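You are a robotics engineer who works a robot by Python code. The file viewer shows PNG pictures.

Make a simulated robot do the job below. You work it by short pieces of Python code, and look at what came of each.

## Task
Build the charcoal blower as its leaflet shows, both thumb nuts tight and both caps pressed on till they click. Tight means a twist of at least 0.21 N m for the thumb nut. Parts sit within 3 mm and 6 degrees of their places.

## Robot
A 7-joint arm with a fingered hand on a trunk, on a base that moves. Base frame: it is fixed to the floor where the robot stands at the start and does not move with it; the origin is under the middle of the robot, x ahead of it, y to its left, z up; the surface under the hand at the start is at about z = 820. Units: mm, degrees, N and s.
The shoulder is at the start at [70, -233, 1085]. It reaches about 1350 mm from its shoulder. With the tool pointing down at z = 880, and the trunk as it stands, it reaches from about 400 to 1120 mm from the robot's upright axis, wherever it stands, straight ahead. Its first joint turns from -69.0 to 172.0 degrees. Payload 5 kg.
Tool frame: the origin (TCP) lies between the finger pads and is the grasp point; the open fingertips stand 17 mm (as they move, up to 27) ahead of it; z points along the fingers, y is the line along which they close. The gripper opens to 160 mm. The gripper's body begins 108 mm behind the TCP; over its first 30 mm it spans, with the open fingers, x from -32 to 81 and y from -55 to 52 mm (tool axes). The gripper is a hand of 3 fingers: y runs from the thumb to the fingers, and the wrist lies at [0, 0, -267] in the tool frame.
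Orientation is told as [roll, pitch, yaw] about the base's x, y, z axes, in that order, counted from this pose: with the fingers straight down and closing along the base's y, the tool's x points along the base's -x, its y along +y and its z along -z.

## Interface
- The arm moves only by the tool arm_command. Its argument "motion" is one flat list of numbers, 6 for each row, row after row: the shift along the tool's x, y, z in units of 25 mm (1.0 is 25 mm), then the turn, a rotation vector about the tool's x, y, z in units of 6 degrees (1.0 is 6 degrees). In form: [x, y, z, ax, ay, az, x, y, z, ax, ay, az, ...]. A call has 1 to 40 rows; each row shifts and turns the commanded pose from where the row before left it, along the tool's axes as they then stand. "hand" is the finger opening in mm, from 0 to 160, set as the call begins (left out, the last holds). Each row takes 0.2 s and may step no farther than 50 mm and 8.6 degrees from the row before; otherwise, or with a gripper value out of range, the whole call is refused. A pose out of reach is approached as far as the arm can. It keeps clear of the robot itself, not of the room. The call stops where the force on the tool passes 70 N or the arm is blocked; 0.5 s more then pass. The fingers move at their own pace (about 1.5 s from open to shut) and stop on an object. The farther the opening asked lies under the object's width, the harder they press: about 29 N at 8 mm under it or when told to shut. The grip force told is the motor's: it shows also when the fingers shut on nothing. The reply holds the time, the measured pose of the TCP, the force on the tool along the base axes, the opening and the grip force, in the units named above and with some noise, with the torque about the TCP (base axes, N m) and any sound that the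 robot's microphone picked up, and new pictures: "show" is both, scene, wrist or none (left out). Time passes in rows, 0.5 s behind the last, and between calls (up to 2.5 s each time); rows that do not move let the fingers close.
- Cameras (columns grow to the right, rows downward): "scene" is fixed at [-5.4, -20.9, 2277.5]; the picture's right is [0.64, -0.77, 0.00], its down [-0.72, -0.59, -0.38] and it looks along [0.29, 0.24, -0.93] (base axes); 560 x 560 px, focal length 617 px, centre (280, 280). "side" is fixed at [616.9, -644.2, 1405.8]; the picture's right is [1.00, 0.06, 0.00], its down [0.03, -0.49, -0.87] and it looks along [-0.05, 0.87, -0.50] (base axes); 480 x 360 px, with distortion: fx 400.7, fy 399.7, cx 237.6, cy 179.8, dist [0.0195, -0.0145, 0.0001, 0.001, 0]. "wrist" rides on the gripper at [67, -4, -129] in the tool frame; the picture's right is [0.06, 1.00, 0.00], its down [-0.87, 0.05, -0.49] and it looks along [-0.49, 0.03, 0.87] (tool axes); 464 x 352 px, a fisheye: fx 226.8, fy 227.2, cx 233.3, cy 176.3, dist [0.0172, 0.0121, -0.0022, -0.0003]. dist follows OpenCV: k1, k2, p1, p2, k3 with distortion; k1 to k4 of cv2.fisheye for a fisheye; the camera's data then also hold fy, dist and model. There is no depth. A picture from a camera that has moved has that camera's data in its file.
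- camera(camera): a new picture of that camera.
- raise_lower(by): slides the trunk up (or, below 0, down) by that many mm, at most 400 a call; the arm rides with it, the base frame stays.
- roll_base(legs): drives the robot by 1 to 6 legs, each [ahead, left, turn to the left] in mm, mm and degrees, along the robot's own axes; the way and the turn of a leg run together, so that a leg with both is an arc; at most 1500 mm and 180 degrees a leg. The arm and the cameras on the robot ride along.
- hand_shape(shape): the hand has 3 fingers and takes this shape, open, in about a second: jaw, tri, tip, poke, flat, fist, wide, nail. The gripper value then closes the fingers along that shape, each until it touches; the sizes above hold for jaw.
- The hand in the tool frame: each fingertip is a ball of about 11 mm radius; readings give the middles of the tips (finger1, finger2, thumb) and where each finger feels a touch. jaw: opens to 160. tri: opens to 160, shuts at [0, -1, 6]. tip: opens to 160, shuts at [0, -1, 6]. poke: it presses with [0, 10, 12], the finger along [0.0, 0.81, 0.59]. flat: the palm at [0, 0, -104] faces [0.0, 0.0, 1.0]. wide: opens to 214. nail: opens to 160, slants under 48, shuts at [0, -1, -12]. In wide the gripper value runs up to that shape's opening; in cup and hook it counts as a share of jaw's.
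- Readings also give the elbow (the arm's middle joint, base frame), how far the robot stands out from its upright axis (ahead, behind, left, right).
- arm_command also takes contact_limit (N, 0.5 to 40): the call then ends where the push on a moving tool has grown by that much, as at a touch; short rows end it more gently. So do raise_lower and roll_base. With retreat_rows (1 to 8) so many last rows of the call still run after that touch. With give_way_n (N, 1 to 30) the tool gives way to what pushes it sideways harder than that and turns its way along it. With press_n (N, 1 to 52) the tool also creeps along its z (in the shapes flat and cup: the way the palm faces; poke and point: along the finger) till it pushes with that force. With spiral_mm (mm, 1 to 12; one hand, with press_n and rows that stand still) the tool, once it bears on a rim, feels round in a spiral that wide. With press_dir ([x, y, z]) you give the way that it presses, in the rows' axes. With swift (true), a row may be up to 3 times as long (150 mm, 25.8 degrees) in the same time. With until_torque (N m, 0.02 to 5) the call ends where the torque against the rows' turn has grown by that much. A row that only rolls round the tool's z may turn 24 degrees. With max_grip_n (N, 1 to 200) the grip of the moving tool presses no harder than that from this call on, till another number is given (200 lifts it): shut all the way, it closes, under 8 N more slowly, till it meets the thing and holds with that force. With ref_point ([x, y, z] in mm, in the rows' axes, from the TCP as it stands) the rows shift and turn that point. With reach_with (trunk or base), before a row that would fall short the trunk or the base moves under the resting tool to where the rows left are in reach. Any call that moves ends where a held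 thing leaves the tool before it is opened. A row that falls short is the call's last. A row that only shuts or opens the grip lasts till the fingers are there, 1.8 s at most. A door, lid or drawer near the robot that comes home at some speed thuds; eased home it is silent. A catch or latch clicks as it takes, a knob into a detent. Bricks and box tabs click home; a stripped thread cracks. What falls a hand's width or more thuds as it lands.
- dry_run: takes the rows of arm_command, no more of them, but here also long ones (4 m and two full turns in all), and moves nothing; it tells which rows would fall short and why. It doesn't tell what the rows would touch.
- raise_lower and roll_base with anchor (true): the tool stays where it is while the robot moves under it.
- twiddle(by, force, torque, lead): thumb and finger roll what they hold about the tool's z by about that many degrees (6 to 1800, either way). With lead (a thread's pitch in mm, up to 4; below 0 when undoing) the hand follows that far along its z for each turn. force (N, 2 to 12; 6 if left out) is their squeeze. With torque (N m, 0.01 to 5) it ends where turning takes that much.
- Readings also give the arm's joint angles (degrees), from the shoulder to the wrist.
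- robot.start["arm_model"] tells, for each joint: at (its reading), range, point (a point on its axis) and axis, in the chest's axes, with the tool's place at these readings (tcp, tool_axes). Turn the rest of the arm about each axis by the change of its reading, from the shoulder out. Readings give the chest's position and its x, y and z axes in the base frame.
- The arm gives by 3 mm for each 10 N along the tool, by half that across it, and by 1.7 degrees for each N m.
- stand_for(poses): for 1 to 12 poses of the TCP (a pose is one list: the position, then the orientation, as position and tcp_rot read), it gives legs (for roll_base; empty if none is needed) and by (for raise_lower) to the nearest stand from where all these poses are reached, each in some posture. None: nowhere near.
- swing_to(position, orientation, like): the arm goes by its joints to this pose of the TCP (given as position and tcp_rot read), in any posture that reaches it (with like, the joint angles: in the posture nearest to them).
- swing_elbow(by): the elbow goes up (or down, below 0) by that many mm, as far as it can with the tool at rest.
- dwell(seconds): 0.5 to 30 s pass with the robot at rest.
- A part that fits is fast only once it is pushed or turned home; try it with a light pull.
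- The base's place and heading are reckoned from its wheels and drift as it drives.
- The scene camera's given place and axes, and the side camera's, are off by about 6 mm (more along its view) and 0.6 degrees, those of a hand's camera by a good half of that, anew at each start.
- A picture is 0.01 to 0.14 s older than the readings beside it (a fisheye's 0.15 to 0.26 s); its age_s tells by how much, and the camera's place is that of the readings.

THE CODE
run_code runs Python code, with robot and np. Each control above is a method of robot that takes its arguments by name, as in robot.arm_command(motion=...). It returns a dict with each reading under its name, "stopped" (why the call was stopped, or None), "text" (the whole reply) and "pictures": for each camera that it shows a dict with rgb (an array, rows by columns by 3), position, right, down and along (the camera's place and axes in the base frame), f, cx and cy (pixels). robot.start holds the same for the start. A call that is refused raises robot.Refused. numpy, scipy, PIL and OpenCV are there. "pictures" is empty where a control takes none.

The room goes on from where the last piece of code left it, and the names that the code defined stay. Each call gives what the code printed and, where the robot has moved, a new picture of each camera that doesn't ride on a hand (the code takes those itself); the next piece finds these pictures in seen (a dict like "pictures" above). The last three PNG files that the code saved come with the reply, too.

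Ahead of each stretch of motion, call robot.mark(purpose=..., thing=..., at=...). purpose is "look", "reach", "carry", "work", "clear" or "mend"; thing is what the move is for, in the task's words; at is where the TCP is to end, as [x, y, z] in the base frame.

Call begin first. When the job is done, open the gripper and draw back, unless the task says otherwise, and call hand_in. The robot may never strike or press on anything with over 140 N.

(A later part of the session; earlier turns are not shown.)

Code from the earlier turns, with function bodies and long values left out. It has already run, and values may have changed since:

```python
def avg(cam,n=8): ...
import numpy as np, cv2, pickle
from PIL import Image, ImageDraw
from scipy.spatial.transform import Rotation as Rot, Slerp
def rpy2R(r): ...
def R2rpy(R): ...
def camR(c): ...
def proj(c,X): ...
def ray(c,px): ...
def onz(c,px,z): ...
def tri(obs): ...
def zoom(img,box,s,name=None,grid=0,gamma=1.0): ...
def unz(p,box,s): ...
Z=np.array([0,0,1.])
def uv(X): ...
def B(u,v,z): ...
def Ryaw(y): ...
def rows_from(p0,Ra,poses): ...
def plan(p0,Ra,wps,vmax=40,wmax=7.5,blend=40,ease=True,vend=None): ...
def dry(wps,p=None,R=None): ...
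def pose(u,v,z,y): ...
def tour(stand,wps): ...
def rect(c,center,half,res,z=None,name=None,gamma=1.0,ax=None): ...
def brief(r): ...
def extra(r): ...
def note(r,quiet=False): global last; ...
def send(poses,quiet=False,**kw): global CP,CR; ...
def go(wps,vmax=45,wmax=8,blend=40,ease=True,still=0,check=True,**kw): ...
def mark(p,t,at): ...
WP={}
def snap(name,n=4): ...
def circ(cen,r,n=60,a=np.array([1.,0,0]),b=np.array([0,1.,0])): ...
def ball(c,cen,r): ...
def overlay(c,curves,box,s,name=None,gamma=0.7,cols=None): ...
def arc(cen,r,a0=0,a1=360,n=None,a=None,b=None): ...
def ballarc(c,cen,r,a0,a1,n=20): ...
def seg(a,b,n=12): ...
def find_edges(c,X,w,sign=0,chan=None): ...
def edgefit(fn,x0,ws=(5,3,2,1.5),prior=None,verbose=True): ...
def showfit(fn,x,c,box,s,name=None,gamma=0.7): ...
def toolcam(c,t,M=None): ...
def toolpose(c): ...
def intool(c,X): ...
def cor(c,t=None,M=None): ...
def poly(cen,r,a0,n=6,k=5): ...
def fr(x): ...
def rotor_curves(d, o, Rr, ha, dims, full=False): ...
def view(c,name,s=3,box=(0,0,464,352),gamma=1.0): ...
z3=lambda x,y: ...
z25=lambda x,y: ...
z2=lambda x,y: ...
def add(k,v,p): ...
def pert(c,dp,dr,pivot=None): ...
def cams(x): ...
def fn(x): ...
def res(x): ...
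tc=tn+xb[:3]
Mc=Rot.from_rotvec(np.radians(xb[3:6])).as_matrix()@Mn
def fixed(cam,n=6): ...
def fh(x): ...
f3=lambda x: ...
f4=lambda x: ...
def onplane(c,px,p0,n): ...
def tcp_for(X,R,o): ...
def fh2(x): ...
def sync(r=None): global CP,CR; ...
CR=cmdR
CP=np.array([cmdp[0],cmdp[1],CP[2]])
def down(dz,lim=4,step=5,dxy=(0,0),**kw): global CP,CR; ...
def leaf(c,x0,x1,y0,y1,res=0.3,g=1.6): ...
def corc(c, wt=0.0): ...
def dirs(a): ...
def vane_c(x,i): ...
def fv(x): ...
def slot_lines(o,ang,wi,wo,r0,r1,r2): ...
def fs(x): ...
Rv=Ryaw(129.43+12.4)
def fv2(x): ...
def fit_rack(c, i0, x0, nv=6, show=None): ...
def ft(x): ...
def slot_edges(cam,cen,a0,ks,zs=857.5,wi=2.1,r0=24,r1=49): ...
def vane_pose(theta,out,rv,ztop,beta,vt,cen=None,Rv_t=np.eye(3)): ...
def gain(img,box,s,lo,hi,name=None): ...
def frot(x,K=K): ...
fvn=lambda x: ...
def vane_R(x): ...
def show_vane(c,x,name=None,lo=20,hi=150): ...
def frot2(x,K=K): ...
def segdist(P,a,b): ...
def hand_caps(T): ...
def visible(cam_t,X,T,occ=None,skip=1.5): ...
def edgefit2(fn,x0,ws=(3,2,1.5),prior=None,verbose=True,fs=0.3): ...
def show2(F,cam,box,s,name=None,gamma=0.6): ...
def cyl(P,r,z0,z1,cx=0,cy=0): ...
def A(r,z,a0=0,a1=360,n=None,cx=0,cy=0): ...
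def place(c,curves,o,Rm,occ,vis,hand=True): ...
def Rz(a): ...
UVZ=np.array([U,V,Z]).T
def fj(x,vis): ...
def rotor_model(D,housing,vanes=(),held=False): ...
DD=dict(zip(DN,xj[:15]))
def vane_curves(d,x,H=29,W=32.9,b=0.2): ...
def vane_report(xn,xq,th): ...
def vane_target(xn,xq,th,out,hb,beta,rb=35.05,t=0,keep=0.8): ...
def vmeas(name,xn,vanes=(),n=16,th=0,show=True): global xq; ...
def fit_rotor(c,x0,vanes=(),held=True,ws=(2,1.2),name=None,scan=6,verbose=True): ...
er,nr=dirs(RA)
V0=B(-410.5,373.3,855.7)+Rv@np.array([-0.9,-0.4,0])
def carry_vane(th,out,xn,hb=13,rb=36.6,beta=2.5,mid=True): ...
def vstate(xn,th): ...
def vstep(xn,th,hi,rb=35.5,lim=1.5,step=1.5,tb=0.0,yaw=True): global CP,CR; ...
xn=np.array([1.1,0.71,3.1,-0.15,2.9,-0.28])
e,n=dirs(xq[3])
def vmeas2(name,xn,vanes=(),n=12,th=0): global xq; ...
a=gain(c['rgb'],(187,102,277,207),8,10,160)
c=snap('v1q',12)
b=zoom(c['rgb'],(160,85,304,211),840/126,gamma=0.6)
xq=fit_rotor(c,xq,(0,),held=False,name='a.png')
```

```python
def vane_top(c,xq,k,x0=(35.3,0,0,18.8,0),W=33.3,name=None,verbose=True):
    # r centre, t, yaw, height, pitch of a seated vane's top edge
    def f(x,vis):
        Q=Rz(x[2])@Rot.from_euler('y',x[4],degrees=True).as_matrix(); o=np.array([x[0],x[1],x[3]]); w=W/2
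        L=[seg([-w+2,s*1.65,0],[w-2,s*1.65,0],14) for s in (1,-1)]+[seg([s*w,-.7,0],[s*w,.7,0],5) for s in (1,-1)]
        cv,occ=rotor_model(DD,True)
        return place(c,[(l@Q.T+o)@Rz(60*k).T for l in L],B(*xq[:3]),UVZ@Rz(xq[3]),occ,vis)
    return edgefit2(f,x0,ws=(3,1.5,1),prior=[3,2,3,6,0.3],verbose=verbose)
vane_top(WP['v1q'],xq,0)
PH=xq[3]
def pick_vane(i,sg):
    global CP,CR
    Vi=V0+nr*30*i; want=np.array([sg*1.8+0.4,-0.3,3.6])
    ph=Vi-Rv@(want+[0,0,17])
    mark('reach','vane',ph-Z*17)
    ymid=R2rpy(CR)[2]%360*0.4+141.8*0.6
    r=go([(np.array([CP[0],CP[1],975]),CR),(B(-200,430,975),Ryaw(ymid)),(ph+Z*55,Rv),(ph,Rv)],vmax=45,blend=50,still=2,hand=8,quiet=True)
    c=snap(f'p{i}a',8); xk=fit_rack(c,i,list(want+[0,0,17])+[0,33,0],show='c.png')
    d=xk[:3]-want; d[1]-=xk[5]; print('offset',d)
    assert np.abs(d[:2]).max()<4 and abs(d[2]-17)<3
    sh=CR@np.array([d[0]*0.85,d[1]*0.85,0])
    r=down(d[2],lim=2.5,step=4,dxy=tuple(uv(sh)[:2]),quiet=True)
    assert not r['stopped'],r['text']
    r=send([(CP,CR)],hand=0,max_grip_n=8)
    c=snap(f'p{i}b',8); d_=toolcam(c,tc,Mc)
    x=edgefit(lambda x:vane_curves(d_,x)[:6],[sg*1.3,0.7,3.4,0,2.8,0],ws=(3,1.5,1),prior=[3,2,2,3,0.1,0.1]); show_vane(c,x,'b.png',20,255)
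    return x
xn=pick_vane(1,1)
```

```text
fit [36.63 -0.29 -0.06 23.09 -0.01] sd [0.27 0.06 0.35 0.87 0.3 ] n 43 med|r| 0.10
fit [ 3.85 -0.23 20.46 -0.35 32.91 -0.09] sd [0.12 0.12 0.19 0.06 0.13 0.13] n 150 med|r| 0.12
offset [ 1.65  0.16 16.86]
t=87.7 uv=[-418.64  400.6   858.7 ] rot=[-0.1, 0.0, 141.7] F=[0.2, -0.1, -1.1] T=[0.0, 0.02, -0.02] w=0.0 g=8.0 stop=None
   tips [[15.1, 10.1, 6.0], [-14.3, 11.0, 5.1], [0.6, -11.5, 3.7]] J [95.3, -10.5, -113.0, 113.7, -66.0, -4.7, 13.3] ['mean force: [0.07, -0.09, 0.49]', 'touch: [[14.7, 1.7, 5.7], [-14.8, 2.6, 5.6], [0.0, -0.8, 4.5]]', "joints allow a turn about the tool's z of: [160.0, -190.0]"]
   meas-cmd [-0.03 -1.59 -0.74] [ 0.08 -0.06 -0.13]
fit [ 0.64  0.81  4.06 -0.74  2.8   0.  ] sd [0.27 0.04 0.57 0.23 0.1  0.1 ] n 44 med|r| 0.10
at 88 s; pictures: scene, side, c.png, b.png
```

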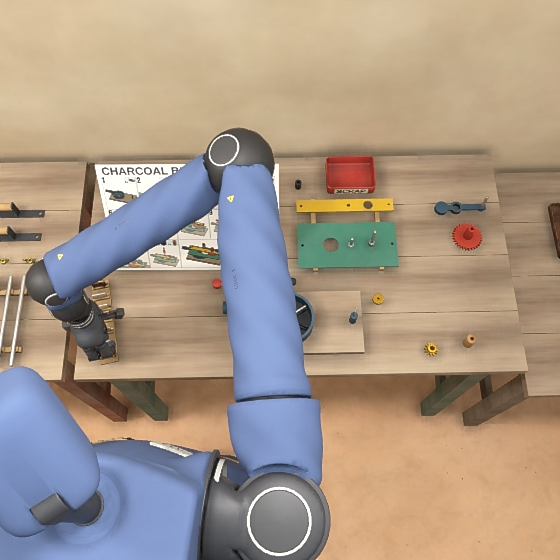

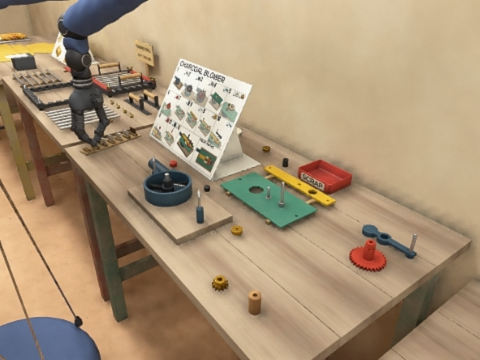

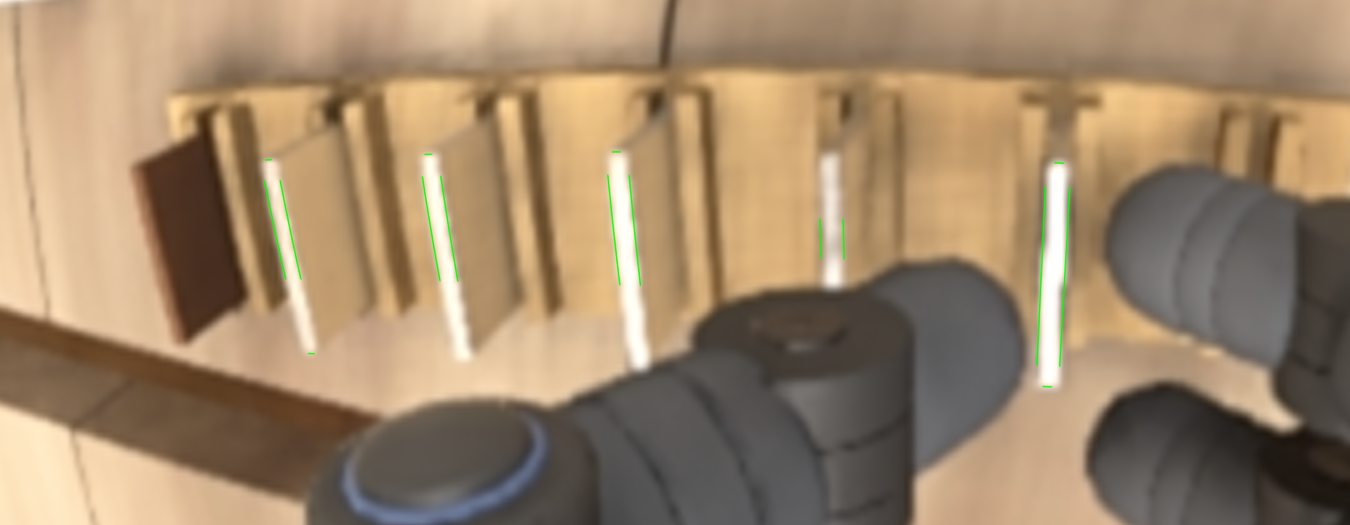

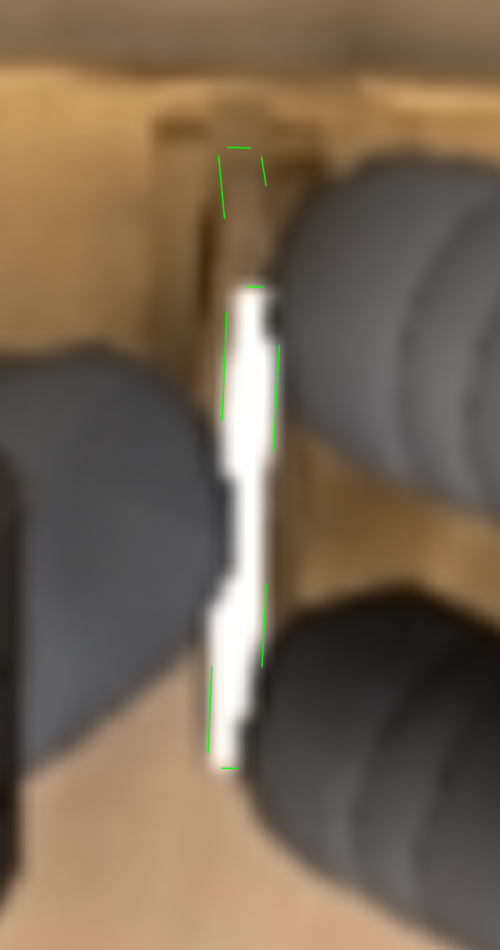

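```python
xq=np.array([24.2,457.3,858.0,PH])
r=carry_vane(PH-60,True,xn,rb=36.3)
def vmeas(name,xn,vanes=(),n=12,th=0):
    global xq
    c=snap(name,n); xq=fit_rotor(c,xq,vanes,name='a.png')
    d=toolcam(c,tc,Mc); x=edgefit(lambda x:vane_curves(d,x),xn,ws=(1.5,1),prior=[1,1,0.7,2,3,1])
    a=show_vane(c,x,None,20,150); b=gain(c['rgb'],(207,112,257,207),10,10,130); Image.fromarray(np.hstack([a,b])).save('b.png')
    vane_report(x,xq,xq[3]+th); return x
xn=vmeas('v2a',xn,(0,),th=-60)
vane_top(WP['v2a'],xq,0)
```

```text
t=92.5 uv=[ 55.75 442.65 904.9 ] rot=[2.3, 2.5, 103.4] F=[0.7, -0.2, -1.3] T=[-0.02, 0.03, -0.01] w=0.0 g=8.1 stop=None
   tips [[15.5, 10.2, 6.2], [-14.2, 9.4, 6.2], [0.6, -11.5, 3.7]] J [102.6, 43.9, -121.6, 131.9, -68.9, -5.3, 13.6] ['mean force: [0.16, -0.11, -0.46]', 'touch: [[14.4, 2.0, 5.1], [-14.9, 1.4, 5.5], [-0.4, -0.8, 6.8]]', "joints allow a turn about the tool's z of: [160.0, -180.0]"]
   meas-cmd [ 0.39 -0.52  0.43] [-0.01  0.09  0.25]
fit [ 23.36 457.03 857.85  33.9 ] sd [0.06 0.06 0.11 0.12] n 177 med|r| 0.14
fit [0.65 1.31 3.62 0.01 5.67 0.  ] sd [0.2  0.05 0.43 0.24 0.32 0.3 ] n 59 med|r| 0.15
 top+x r=52.07 t=0.13 h=43.8; top-x r=19.20 t=0.24 h=42.4; bot+x r=53.37 t=1.91 h=14.4; bot-x r=20.50 t=2.02 h=12.9;
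 f1 R=50.7 h=41.4; nail1 R=57.8 h=30.1; f2 R=21.6 h=40.0; nail2 R=14.7 h=28.1;
fit [35.3  0.   0.  18.8  0. ] sd [3.  2.  3.  6.  0.3] n 5 med|r| 0.00
at 92 s; pictures: scene, side, a.png, b.png
```

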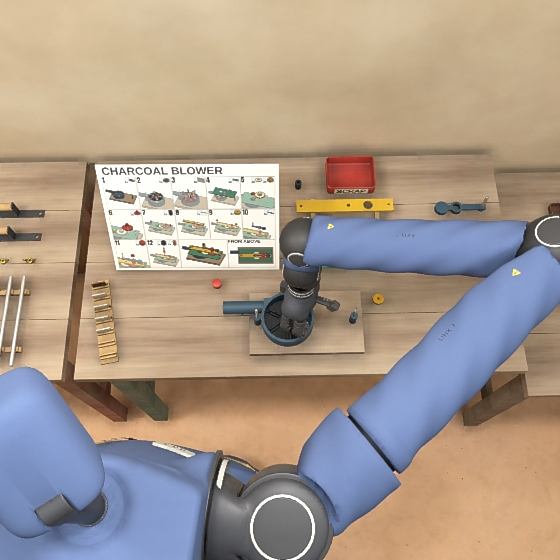

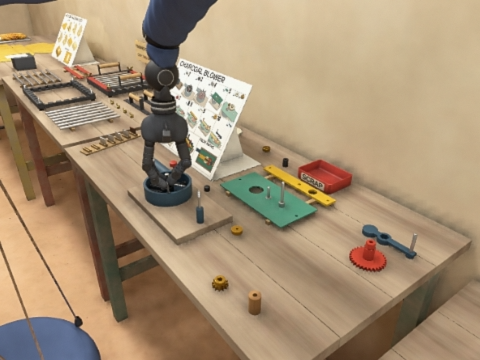

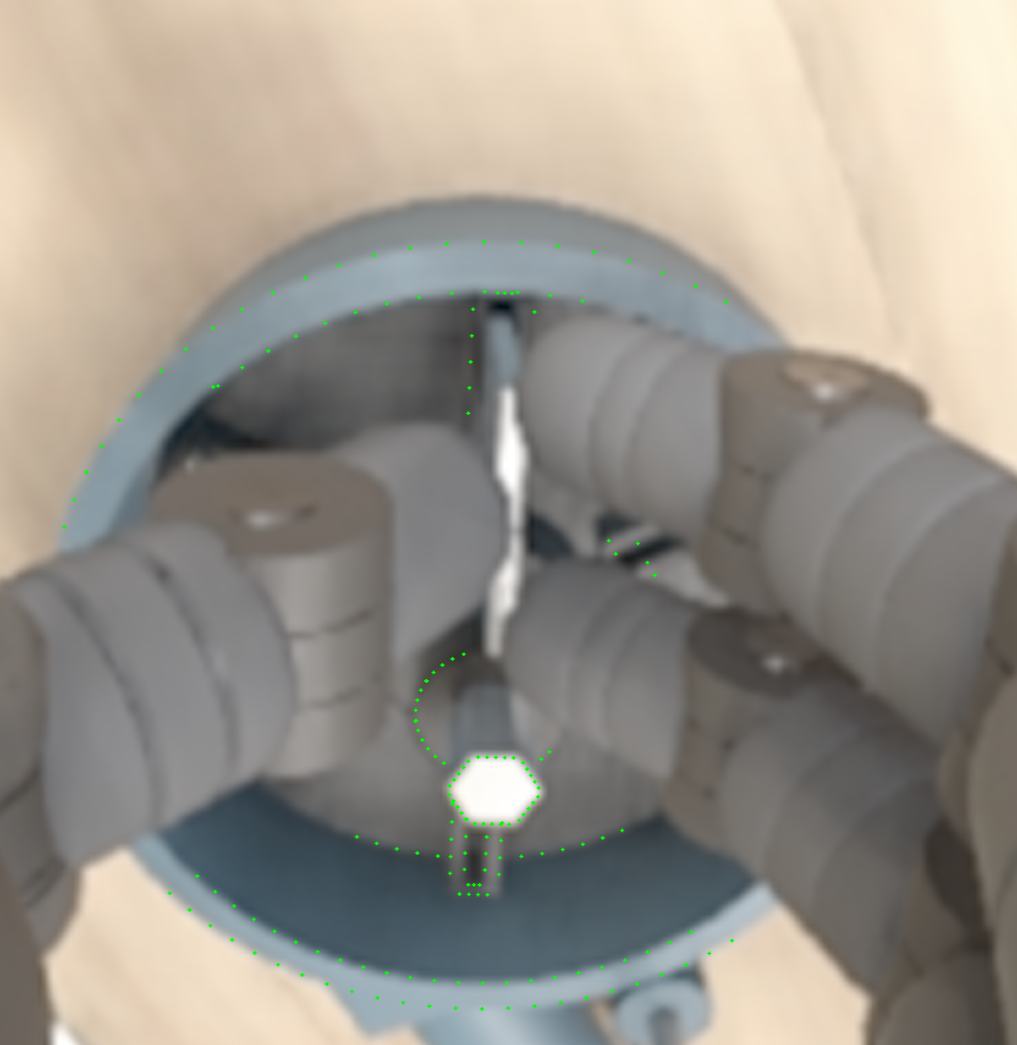

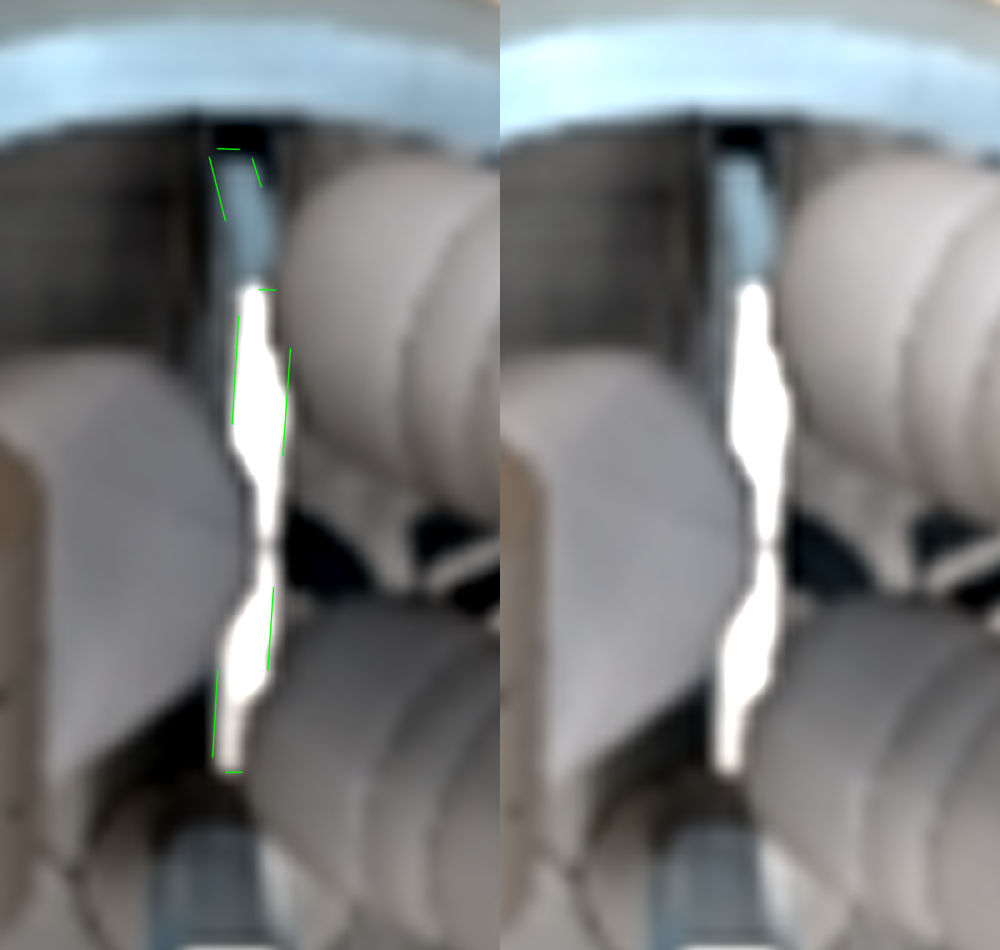

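```python
def vapproach(xn,th,out,hi=1.6,beta=2.5,rb=35.55,gain_=0.85):
    global CP,CR
    S=vstate(xn,th); t0=S[:,1].mean()*(1-gain_); hb=hi+16.45*np.sin(np.radians(beta))
    w=[vane_target(xn,xq,xq[3]+th,out,h,beta,rb=rb_,t=t0) for h,rb_ in ((10,36.5),(5.5,36.4),(hb,rb))]
    ps=plan(CP,CR,w,vmax=2.6,wmax=2,ease=False,blend=1); r=send(ps+[ps[-1]]*2,contact_limit=2)
    if r['stopped']:
        c=robot.camera(camera='wrist')['pictures']['wrist']; p,R=toolpose(c); CP[2]=(p[2]+r['position'][2])/2
    return r
xn[4]=4.8
r=vapproach(xn,-60,True)
vmeas2('v2b',xn,(0,),th=-60)
```

```text
t=94.1 uv=[ 53.35 443.2  893.4 ] rot=[3.6, 2.4, 103.4] F=[-0.3, 0.5, 0.4] T=[0.01, 0.0, -0.03] w=0.0 g=8.0 stop=None
   tips [[15.5, 10.2, 6.2], [-14.2, 9.4, 6.2], [0.6, -11.5, 3.7]] J [101.3, 43.8, -121.7, 130.6, -68.3, -5.0, 12.4] ['mean force: [-0.23, -0.39, -0.09]', 'touch: [[14.8, 2.4, 5.3], [-14.9, 2.4, 6.1], [0.4, -1.1, 6.1]]', "joints allow a turn about the tool's z of: [160.0, -180.0]"]
   meas-cmd [-0.62 -0.26  0.28] [ 0.15 -0.21  0.07]
fit [ 23.36 457.07 857.8   34.28] sd [0.05 0.05 0.09 0.1 ] n 185 med|r| 0.12
 top+x r=50.71 t=-0.64 h=32.6; top-x r=17.85 t=-0.42 h=31.1; bot+x r=52.00 t=-0.16 h=3.1; bot-x r=19.14 t=0.06 h=1.7;
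 f1 R=49.5 h=30.3; nail1 R=56.6 h=19.0; f2 R=20.6 h=29.0; nail2 R=13.8 h=17.1;
at 94 s; pictures: scene, side, a.png, b.png
```

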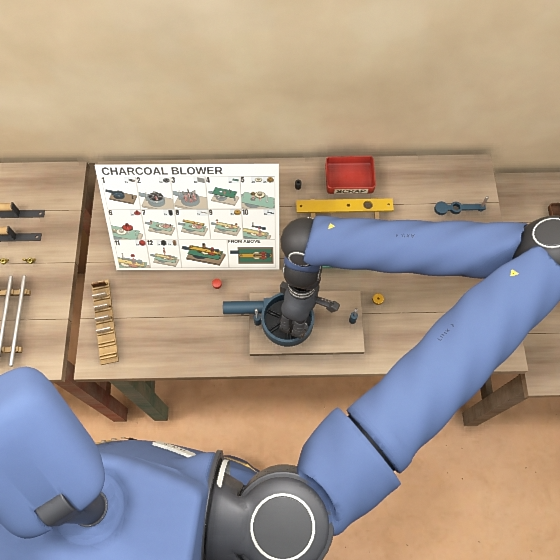

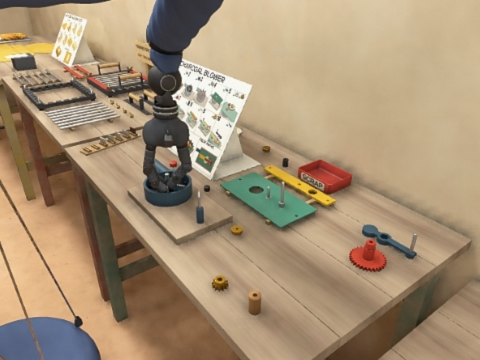

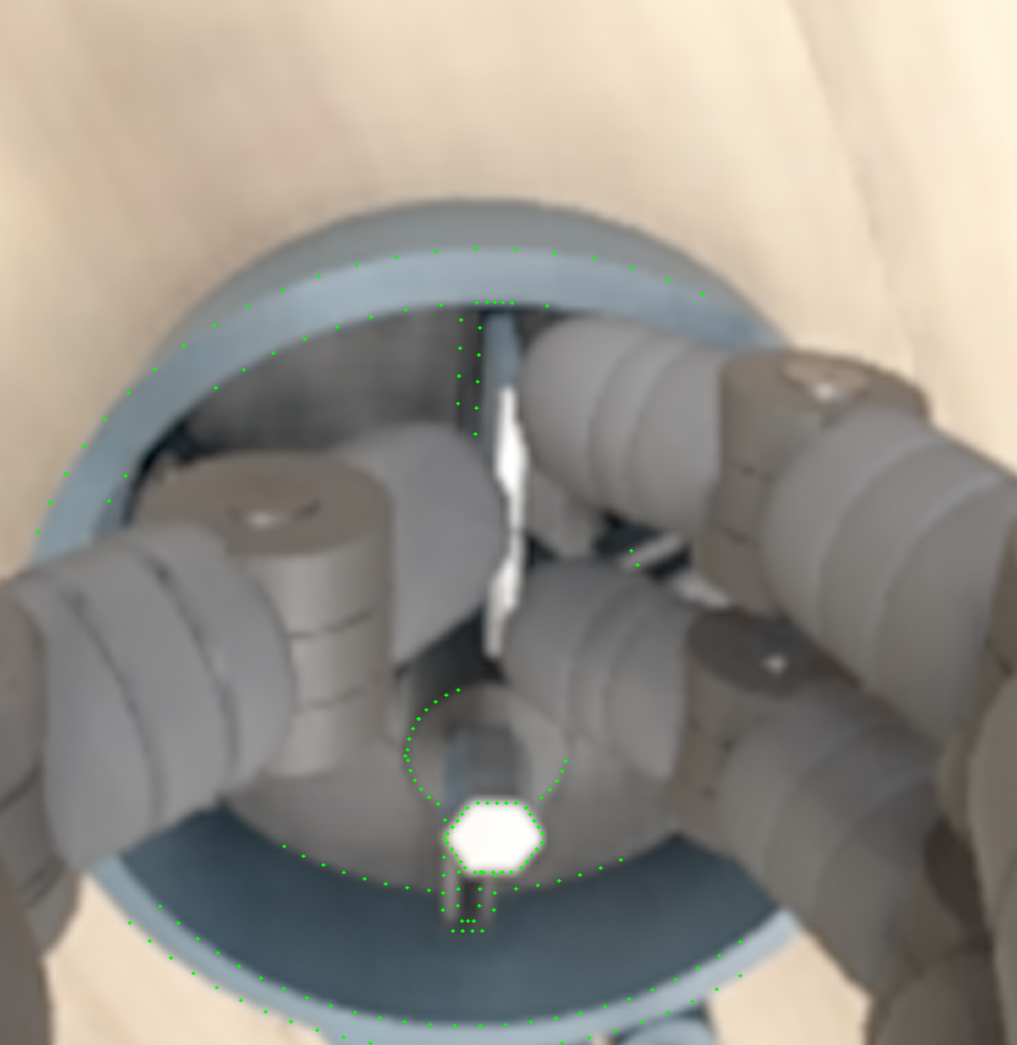

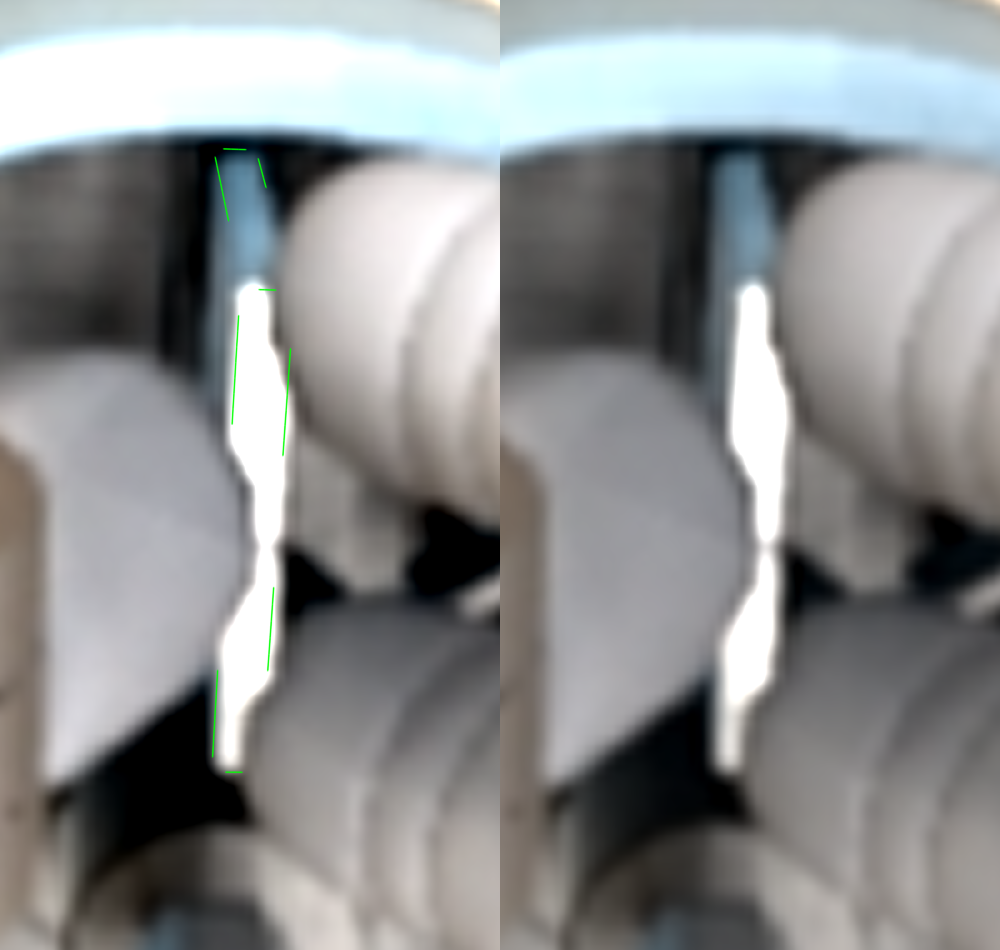

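```python
def vinsert(name,xn,th,vanes,dr=-0.2,dt=0.0):
    e,n=dirs(xq[3]+th); S=vstate(xn,th)
    r=down(S[0,2]+4.3,lim=2.5,step=1.5,dxy=tuple(uv(dt*n+dr*e)[:2]))
    vmeas2(name,xn,vanes,n=8,th=th); S=vstate(xn,th)
    if S[0,2]<-2.6 and S[1,2]<-1.2:
        mark('clear','vane',CP+Z*80)
        r=send([(CP,CR)],hand=6)
        c=snap(name+'r',8); gain(c['rgb'],(187,102,277,207),8,10,160,'c.png'); return True
    print('NOT IN'); return False
vinsert('v2c',xn,-60,(0,))
```

```text
t=95.3 uv=[ 53.92 443.89 891.3 ] rot=[3.6, 2.4, 103.4] F=[0.5, 0.4, -0.4] T=[0.03, -0.01, -0.03] w=0.0 g=8.0 stop=stopped in row 4: the force on the tool changed by as much as was asked; the commanded pose now lies on the row's line, as far along as the tool got
   tips [[14.9, 9.9, 5.9], [-14.7, 11.3, 5.9], [0.6, -11.5, 3.7]] J [101.0, 43.8, -121.7, 130.5, -68.2, -5.2, 12.3] ['touch: [[14.9, 2.7, 7.1], [-15.5, 2.6, 5.3], [0.3, -0.2, 5.7]]', "joints allow a turn about the tool's z of: [160.0, -180.0]", "stopped in row 4: the force on the tool changed by as much as was asked; the commanded pose now lies on the row's line, as far along as the tool got"]
   meas-cmd [0.13 0.35 4.13] [ 0.15 -0.21  0.07]
fit [ 23.22 457.11 858.27  34.19] sd [0.05 0.05 0.09 0.11] n 189 med|r| 0.13
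 top+x r=50.65 t=-0.54 h=29.6; top-x r=17.78 t=-0.37 h=28.1; bot+x r=51.94 t=-0.05 h=0.1; bot-x r=19.07 t=0.12 h=-1.3;
 f1 R=49.4 h=27.3; nail1 R=56.5 h=16.0; f2 R=20.6 h=26.0; nail2 R=13.8 h=14.1;
NOT IN
at 95 s; pictures: scene, side, a.png, b.png
```

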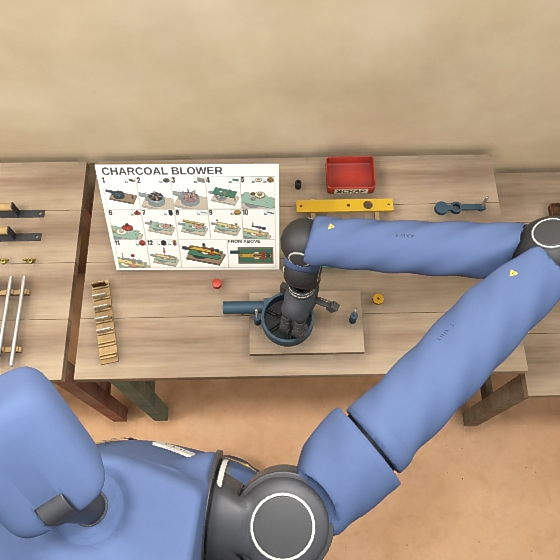

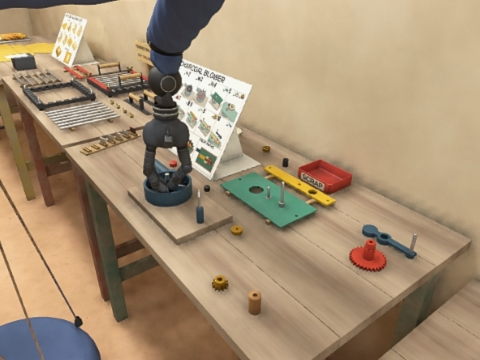

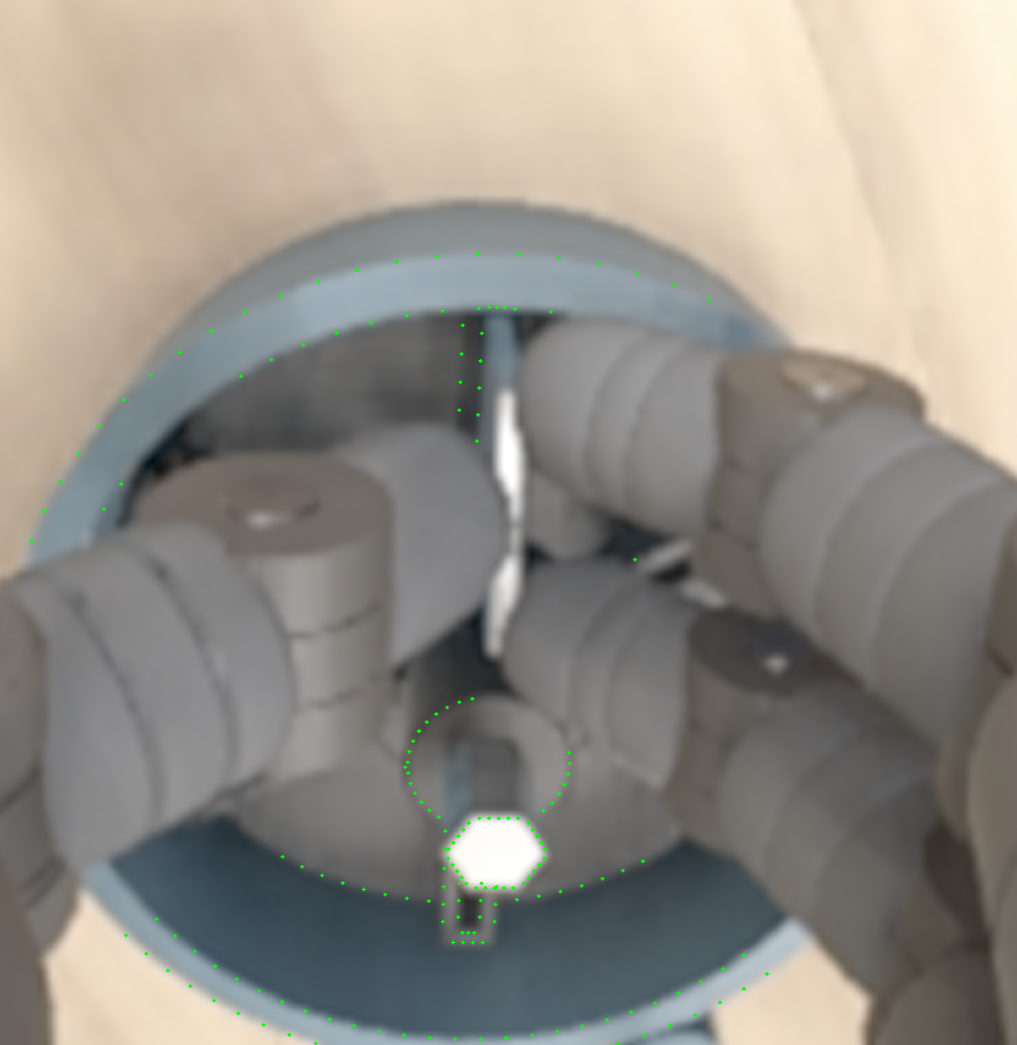

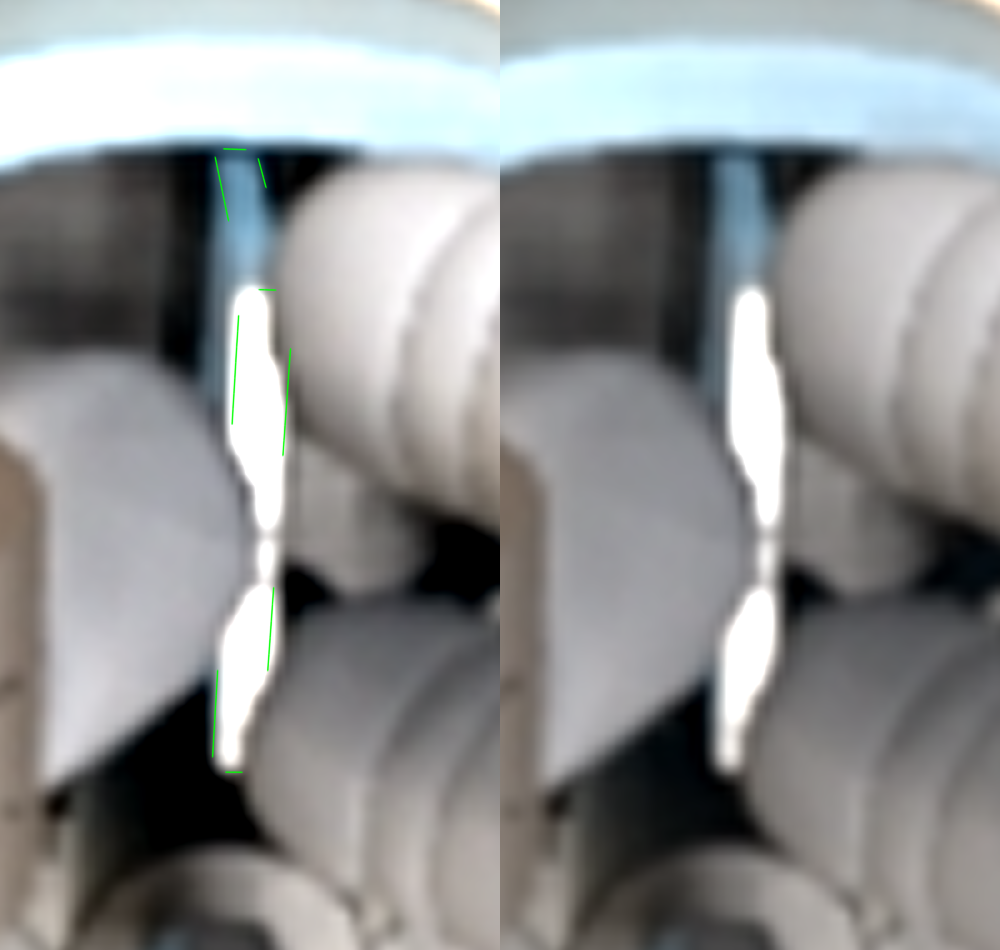

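```python
def vinsert(name,xn,th,vanes,dr=-0.5,dt=0.0,lim=5):
    e,n=dirs(xq[3]+th); S=vstate(xn,th)
    r=down(S[0,2]+4.3,lim=lim,step=1.5,dxy=tuple(uv(dt*n+dr*e)[:2]))
    vmeas2(name,xn,vanes,n=8,th=th); S=vstate(xn,th)
    if S[0,2]<-2.6 and S[1,2]<-1.2:
        mark('clear','vane',CP+Z*80)
        r=send([(CP,CR)],hand=6)
        c=snap(name+'r',8); gain(c['rgb'],(187,102,277,207),8,10,160,'c.png'); return True
    print('NOT IN'); return False
vinsert('v2d',xn,-60,(0,),dr=-0.6)
```

```text
t=96.0 uv=[ 54.14 441.64 889.8 ] rot=[3.6, 2.4, 103.3] F=[1.1, -0.6, 3.1] T=[-0.06, -0.03, -0.02] w=0.0 g=8.3 stop=None
   tips [[14.9, 9.9, 5.9], [-14.7, 11.3, 5.9], [0.6, -11.5, 3.7]] J [100.8, 43.6, -121.7, 130.4, -68.2, -5.4, 12.4] ['touch: [[18.4, 6.2, 7.8], [-14.9, 1.6, 5.8], [-0.6, -0.7, 6.7]]', "joints allow a turn about the tool's z of: [160.0, -180.0]"]
   meas-cmd [ 0.89 -2.17  2.15] [ 0.15 -0.21 -0.03]
fit [ 23.23 457.57 856.09  34.21] sd [0.05 0.05 0.08 0.11] n 190 med|r| 0.12
 top+x r=50.25 t=-0.98 h=28.8; top-x r=17.38 t=-0.79 h=27.4; bot+x r=51.53 t=-0.49 h=-0.7; bot-x r=18.67 t=-0.31 h=-2.1;
 f1 R=49.1 h=26.6; nail1 R=56.2 h=15.2; f2 R=20.4 h=25.3; nail2 R=13.6 h=13.3;
NOT IN
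at 96 s; pictures: scene, side, a.png, b.png
```

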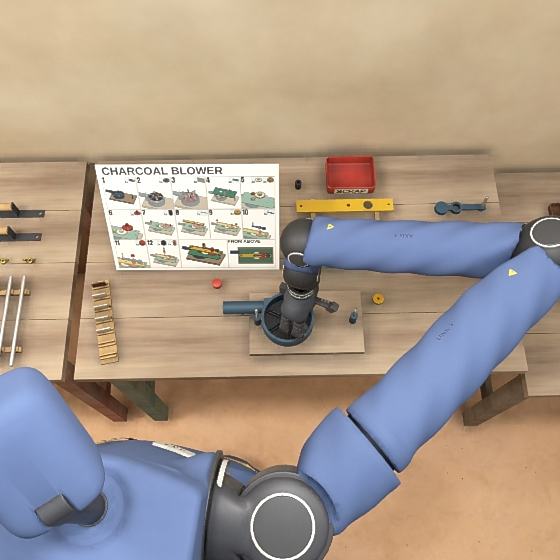

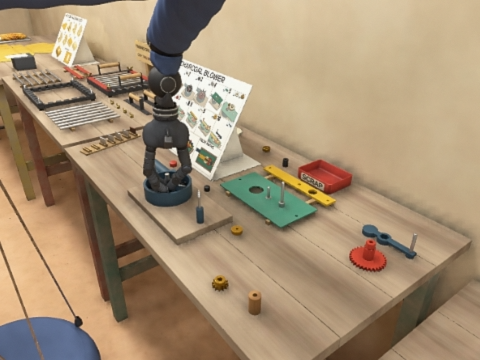

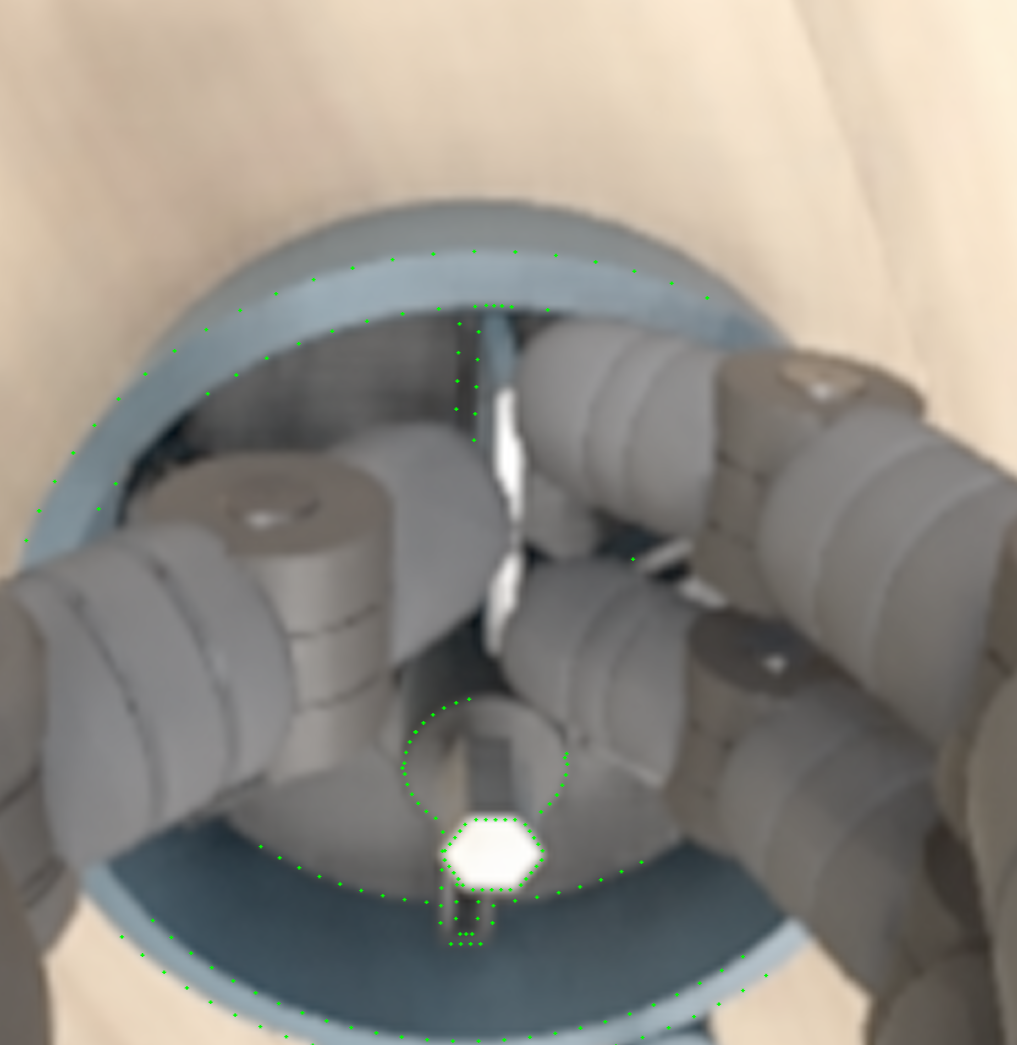

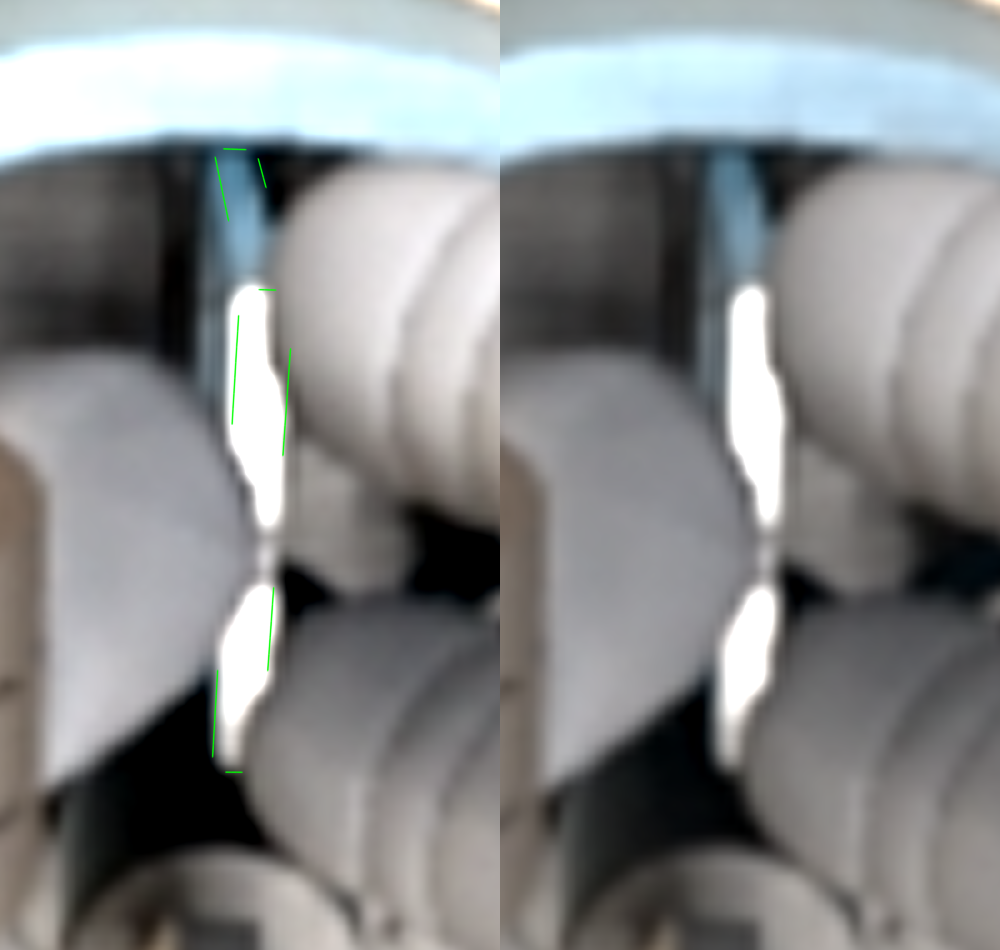

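```python
mark('clear','vane',CP+Z*80)
r=send([(CP+Z*0.8,CR)],hand=5,quiet=True); r=send([(CP,CR)]*2)
c=snap('v2r',8); gain(c['rgb'],(187,102,277,207),8,10,160,'c.png')
xq=fit_rotor(c,xq,(0,5),held=False,name='a.png',scan=4); vane_top(c,xq,5,W=33.8); 
xq1=fit_rotor(WP['v1p'],[24.5,457.5,858,34.3],(0,),held=False,scan=4); vane_top(WP['v1p'],xq1,0,W=33.8)
```

```text
t=97.8 uv=[ 53.53 443.57 887.7 ] rot=[3.6, 2.4, 103.4] F=[1.6, 3.0, 1.4] T=[-0.02, 0.03, 0.05] w=3.3 g=0.0 stop=None
   tips [[14.8, 12.2, 5.9], [-15.6, 13.3, 6.6], [-0.2, -14.0, 5.1]] J [100.8, 43.7, -121.6, 130.4, -68.1, -5.4, 12.3] ['mean force: [1.08, 2.09, 0.65]', 'touch: [[23.4, 14.6, 10.9], -, -]', "joints allow a turn about the tool's z of: [160.0, -180.0]"]
   meas-cmd [ 0.28 -0.24 -0.75] [ 0.15 -0.21  0.07]
fit [ 23.9  457.06 858.14  34.7 ] sd [0.05 0.04 0.08 0.1 ] n 197 med|r| 0.11
fit [36.06 -0.51 -0.54 20.15  0.01] sd [0.24 0.07 0.31 0.6  0.3 ] n 36 med|r| 0.07
fit [ 25.15 457.8  858.02  33.89] sd [0.06 0.05 0.08 0.12] n 198 med|r| 0.11
fit [35.48 -0.28  0.49 19.29  0.  ] sd [0.24 0.06 0.32 0.6  0.3 ] n 36 med|r| 0.04
at 98 s; pictures: scene, side, c.png, a.png
```

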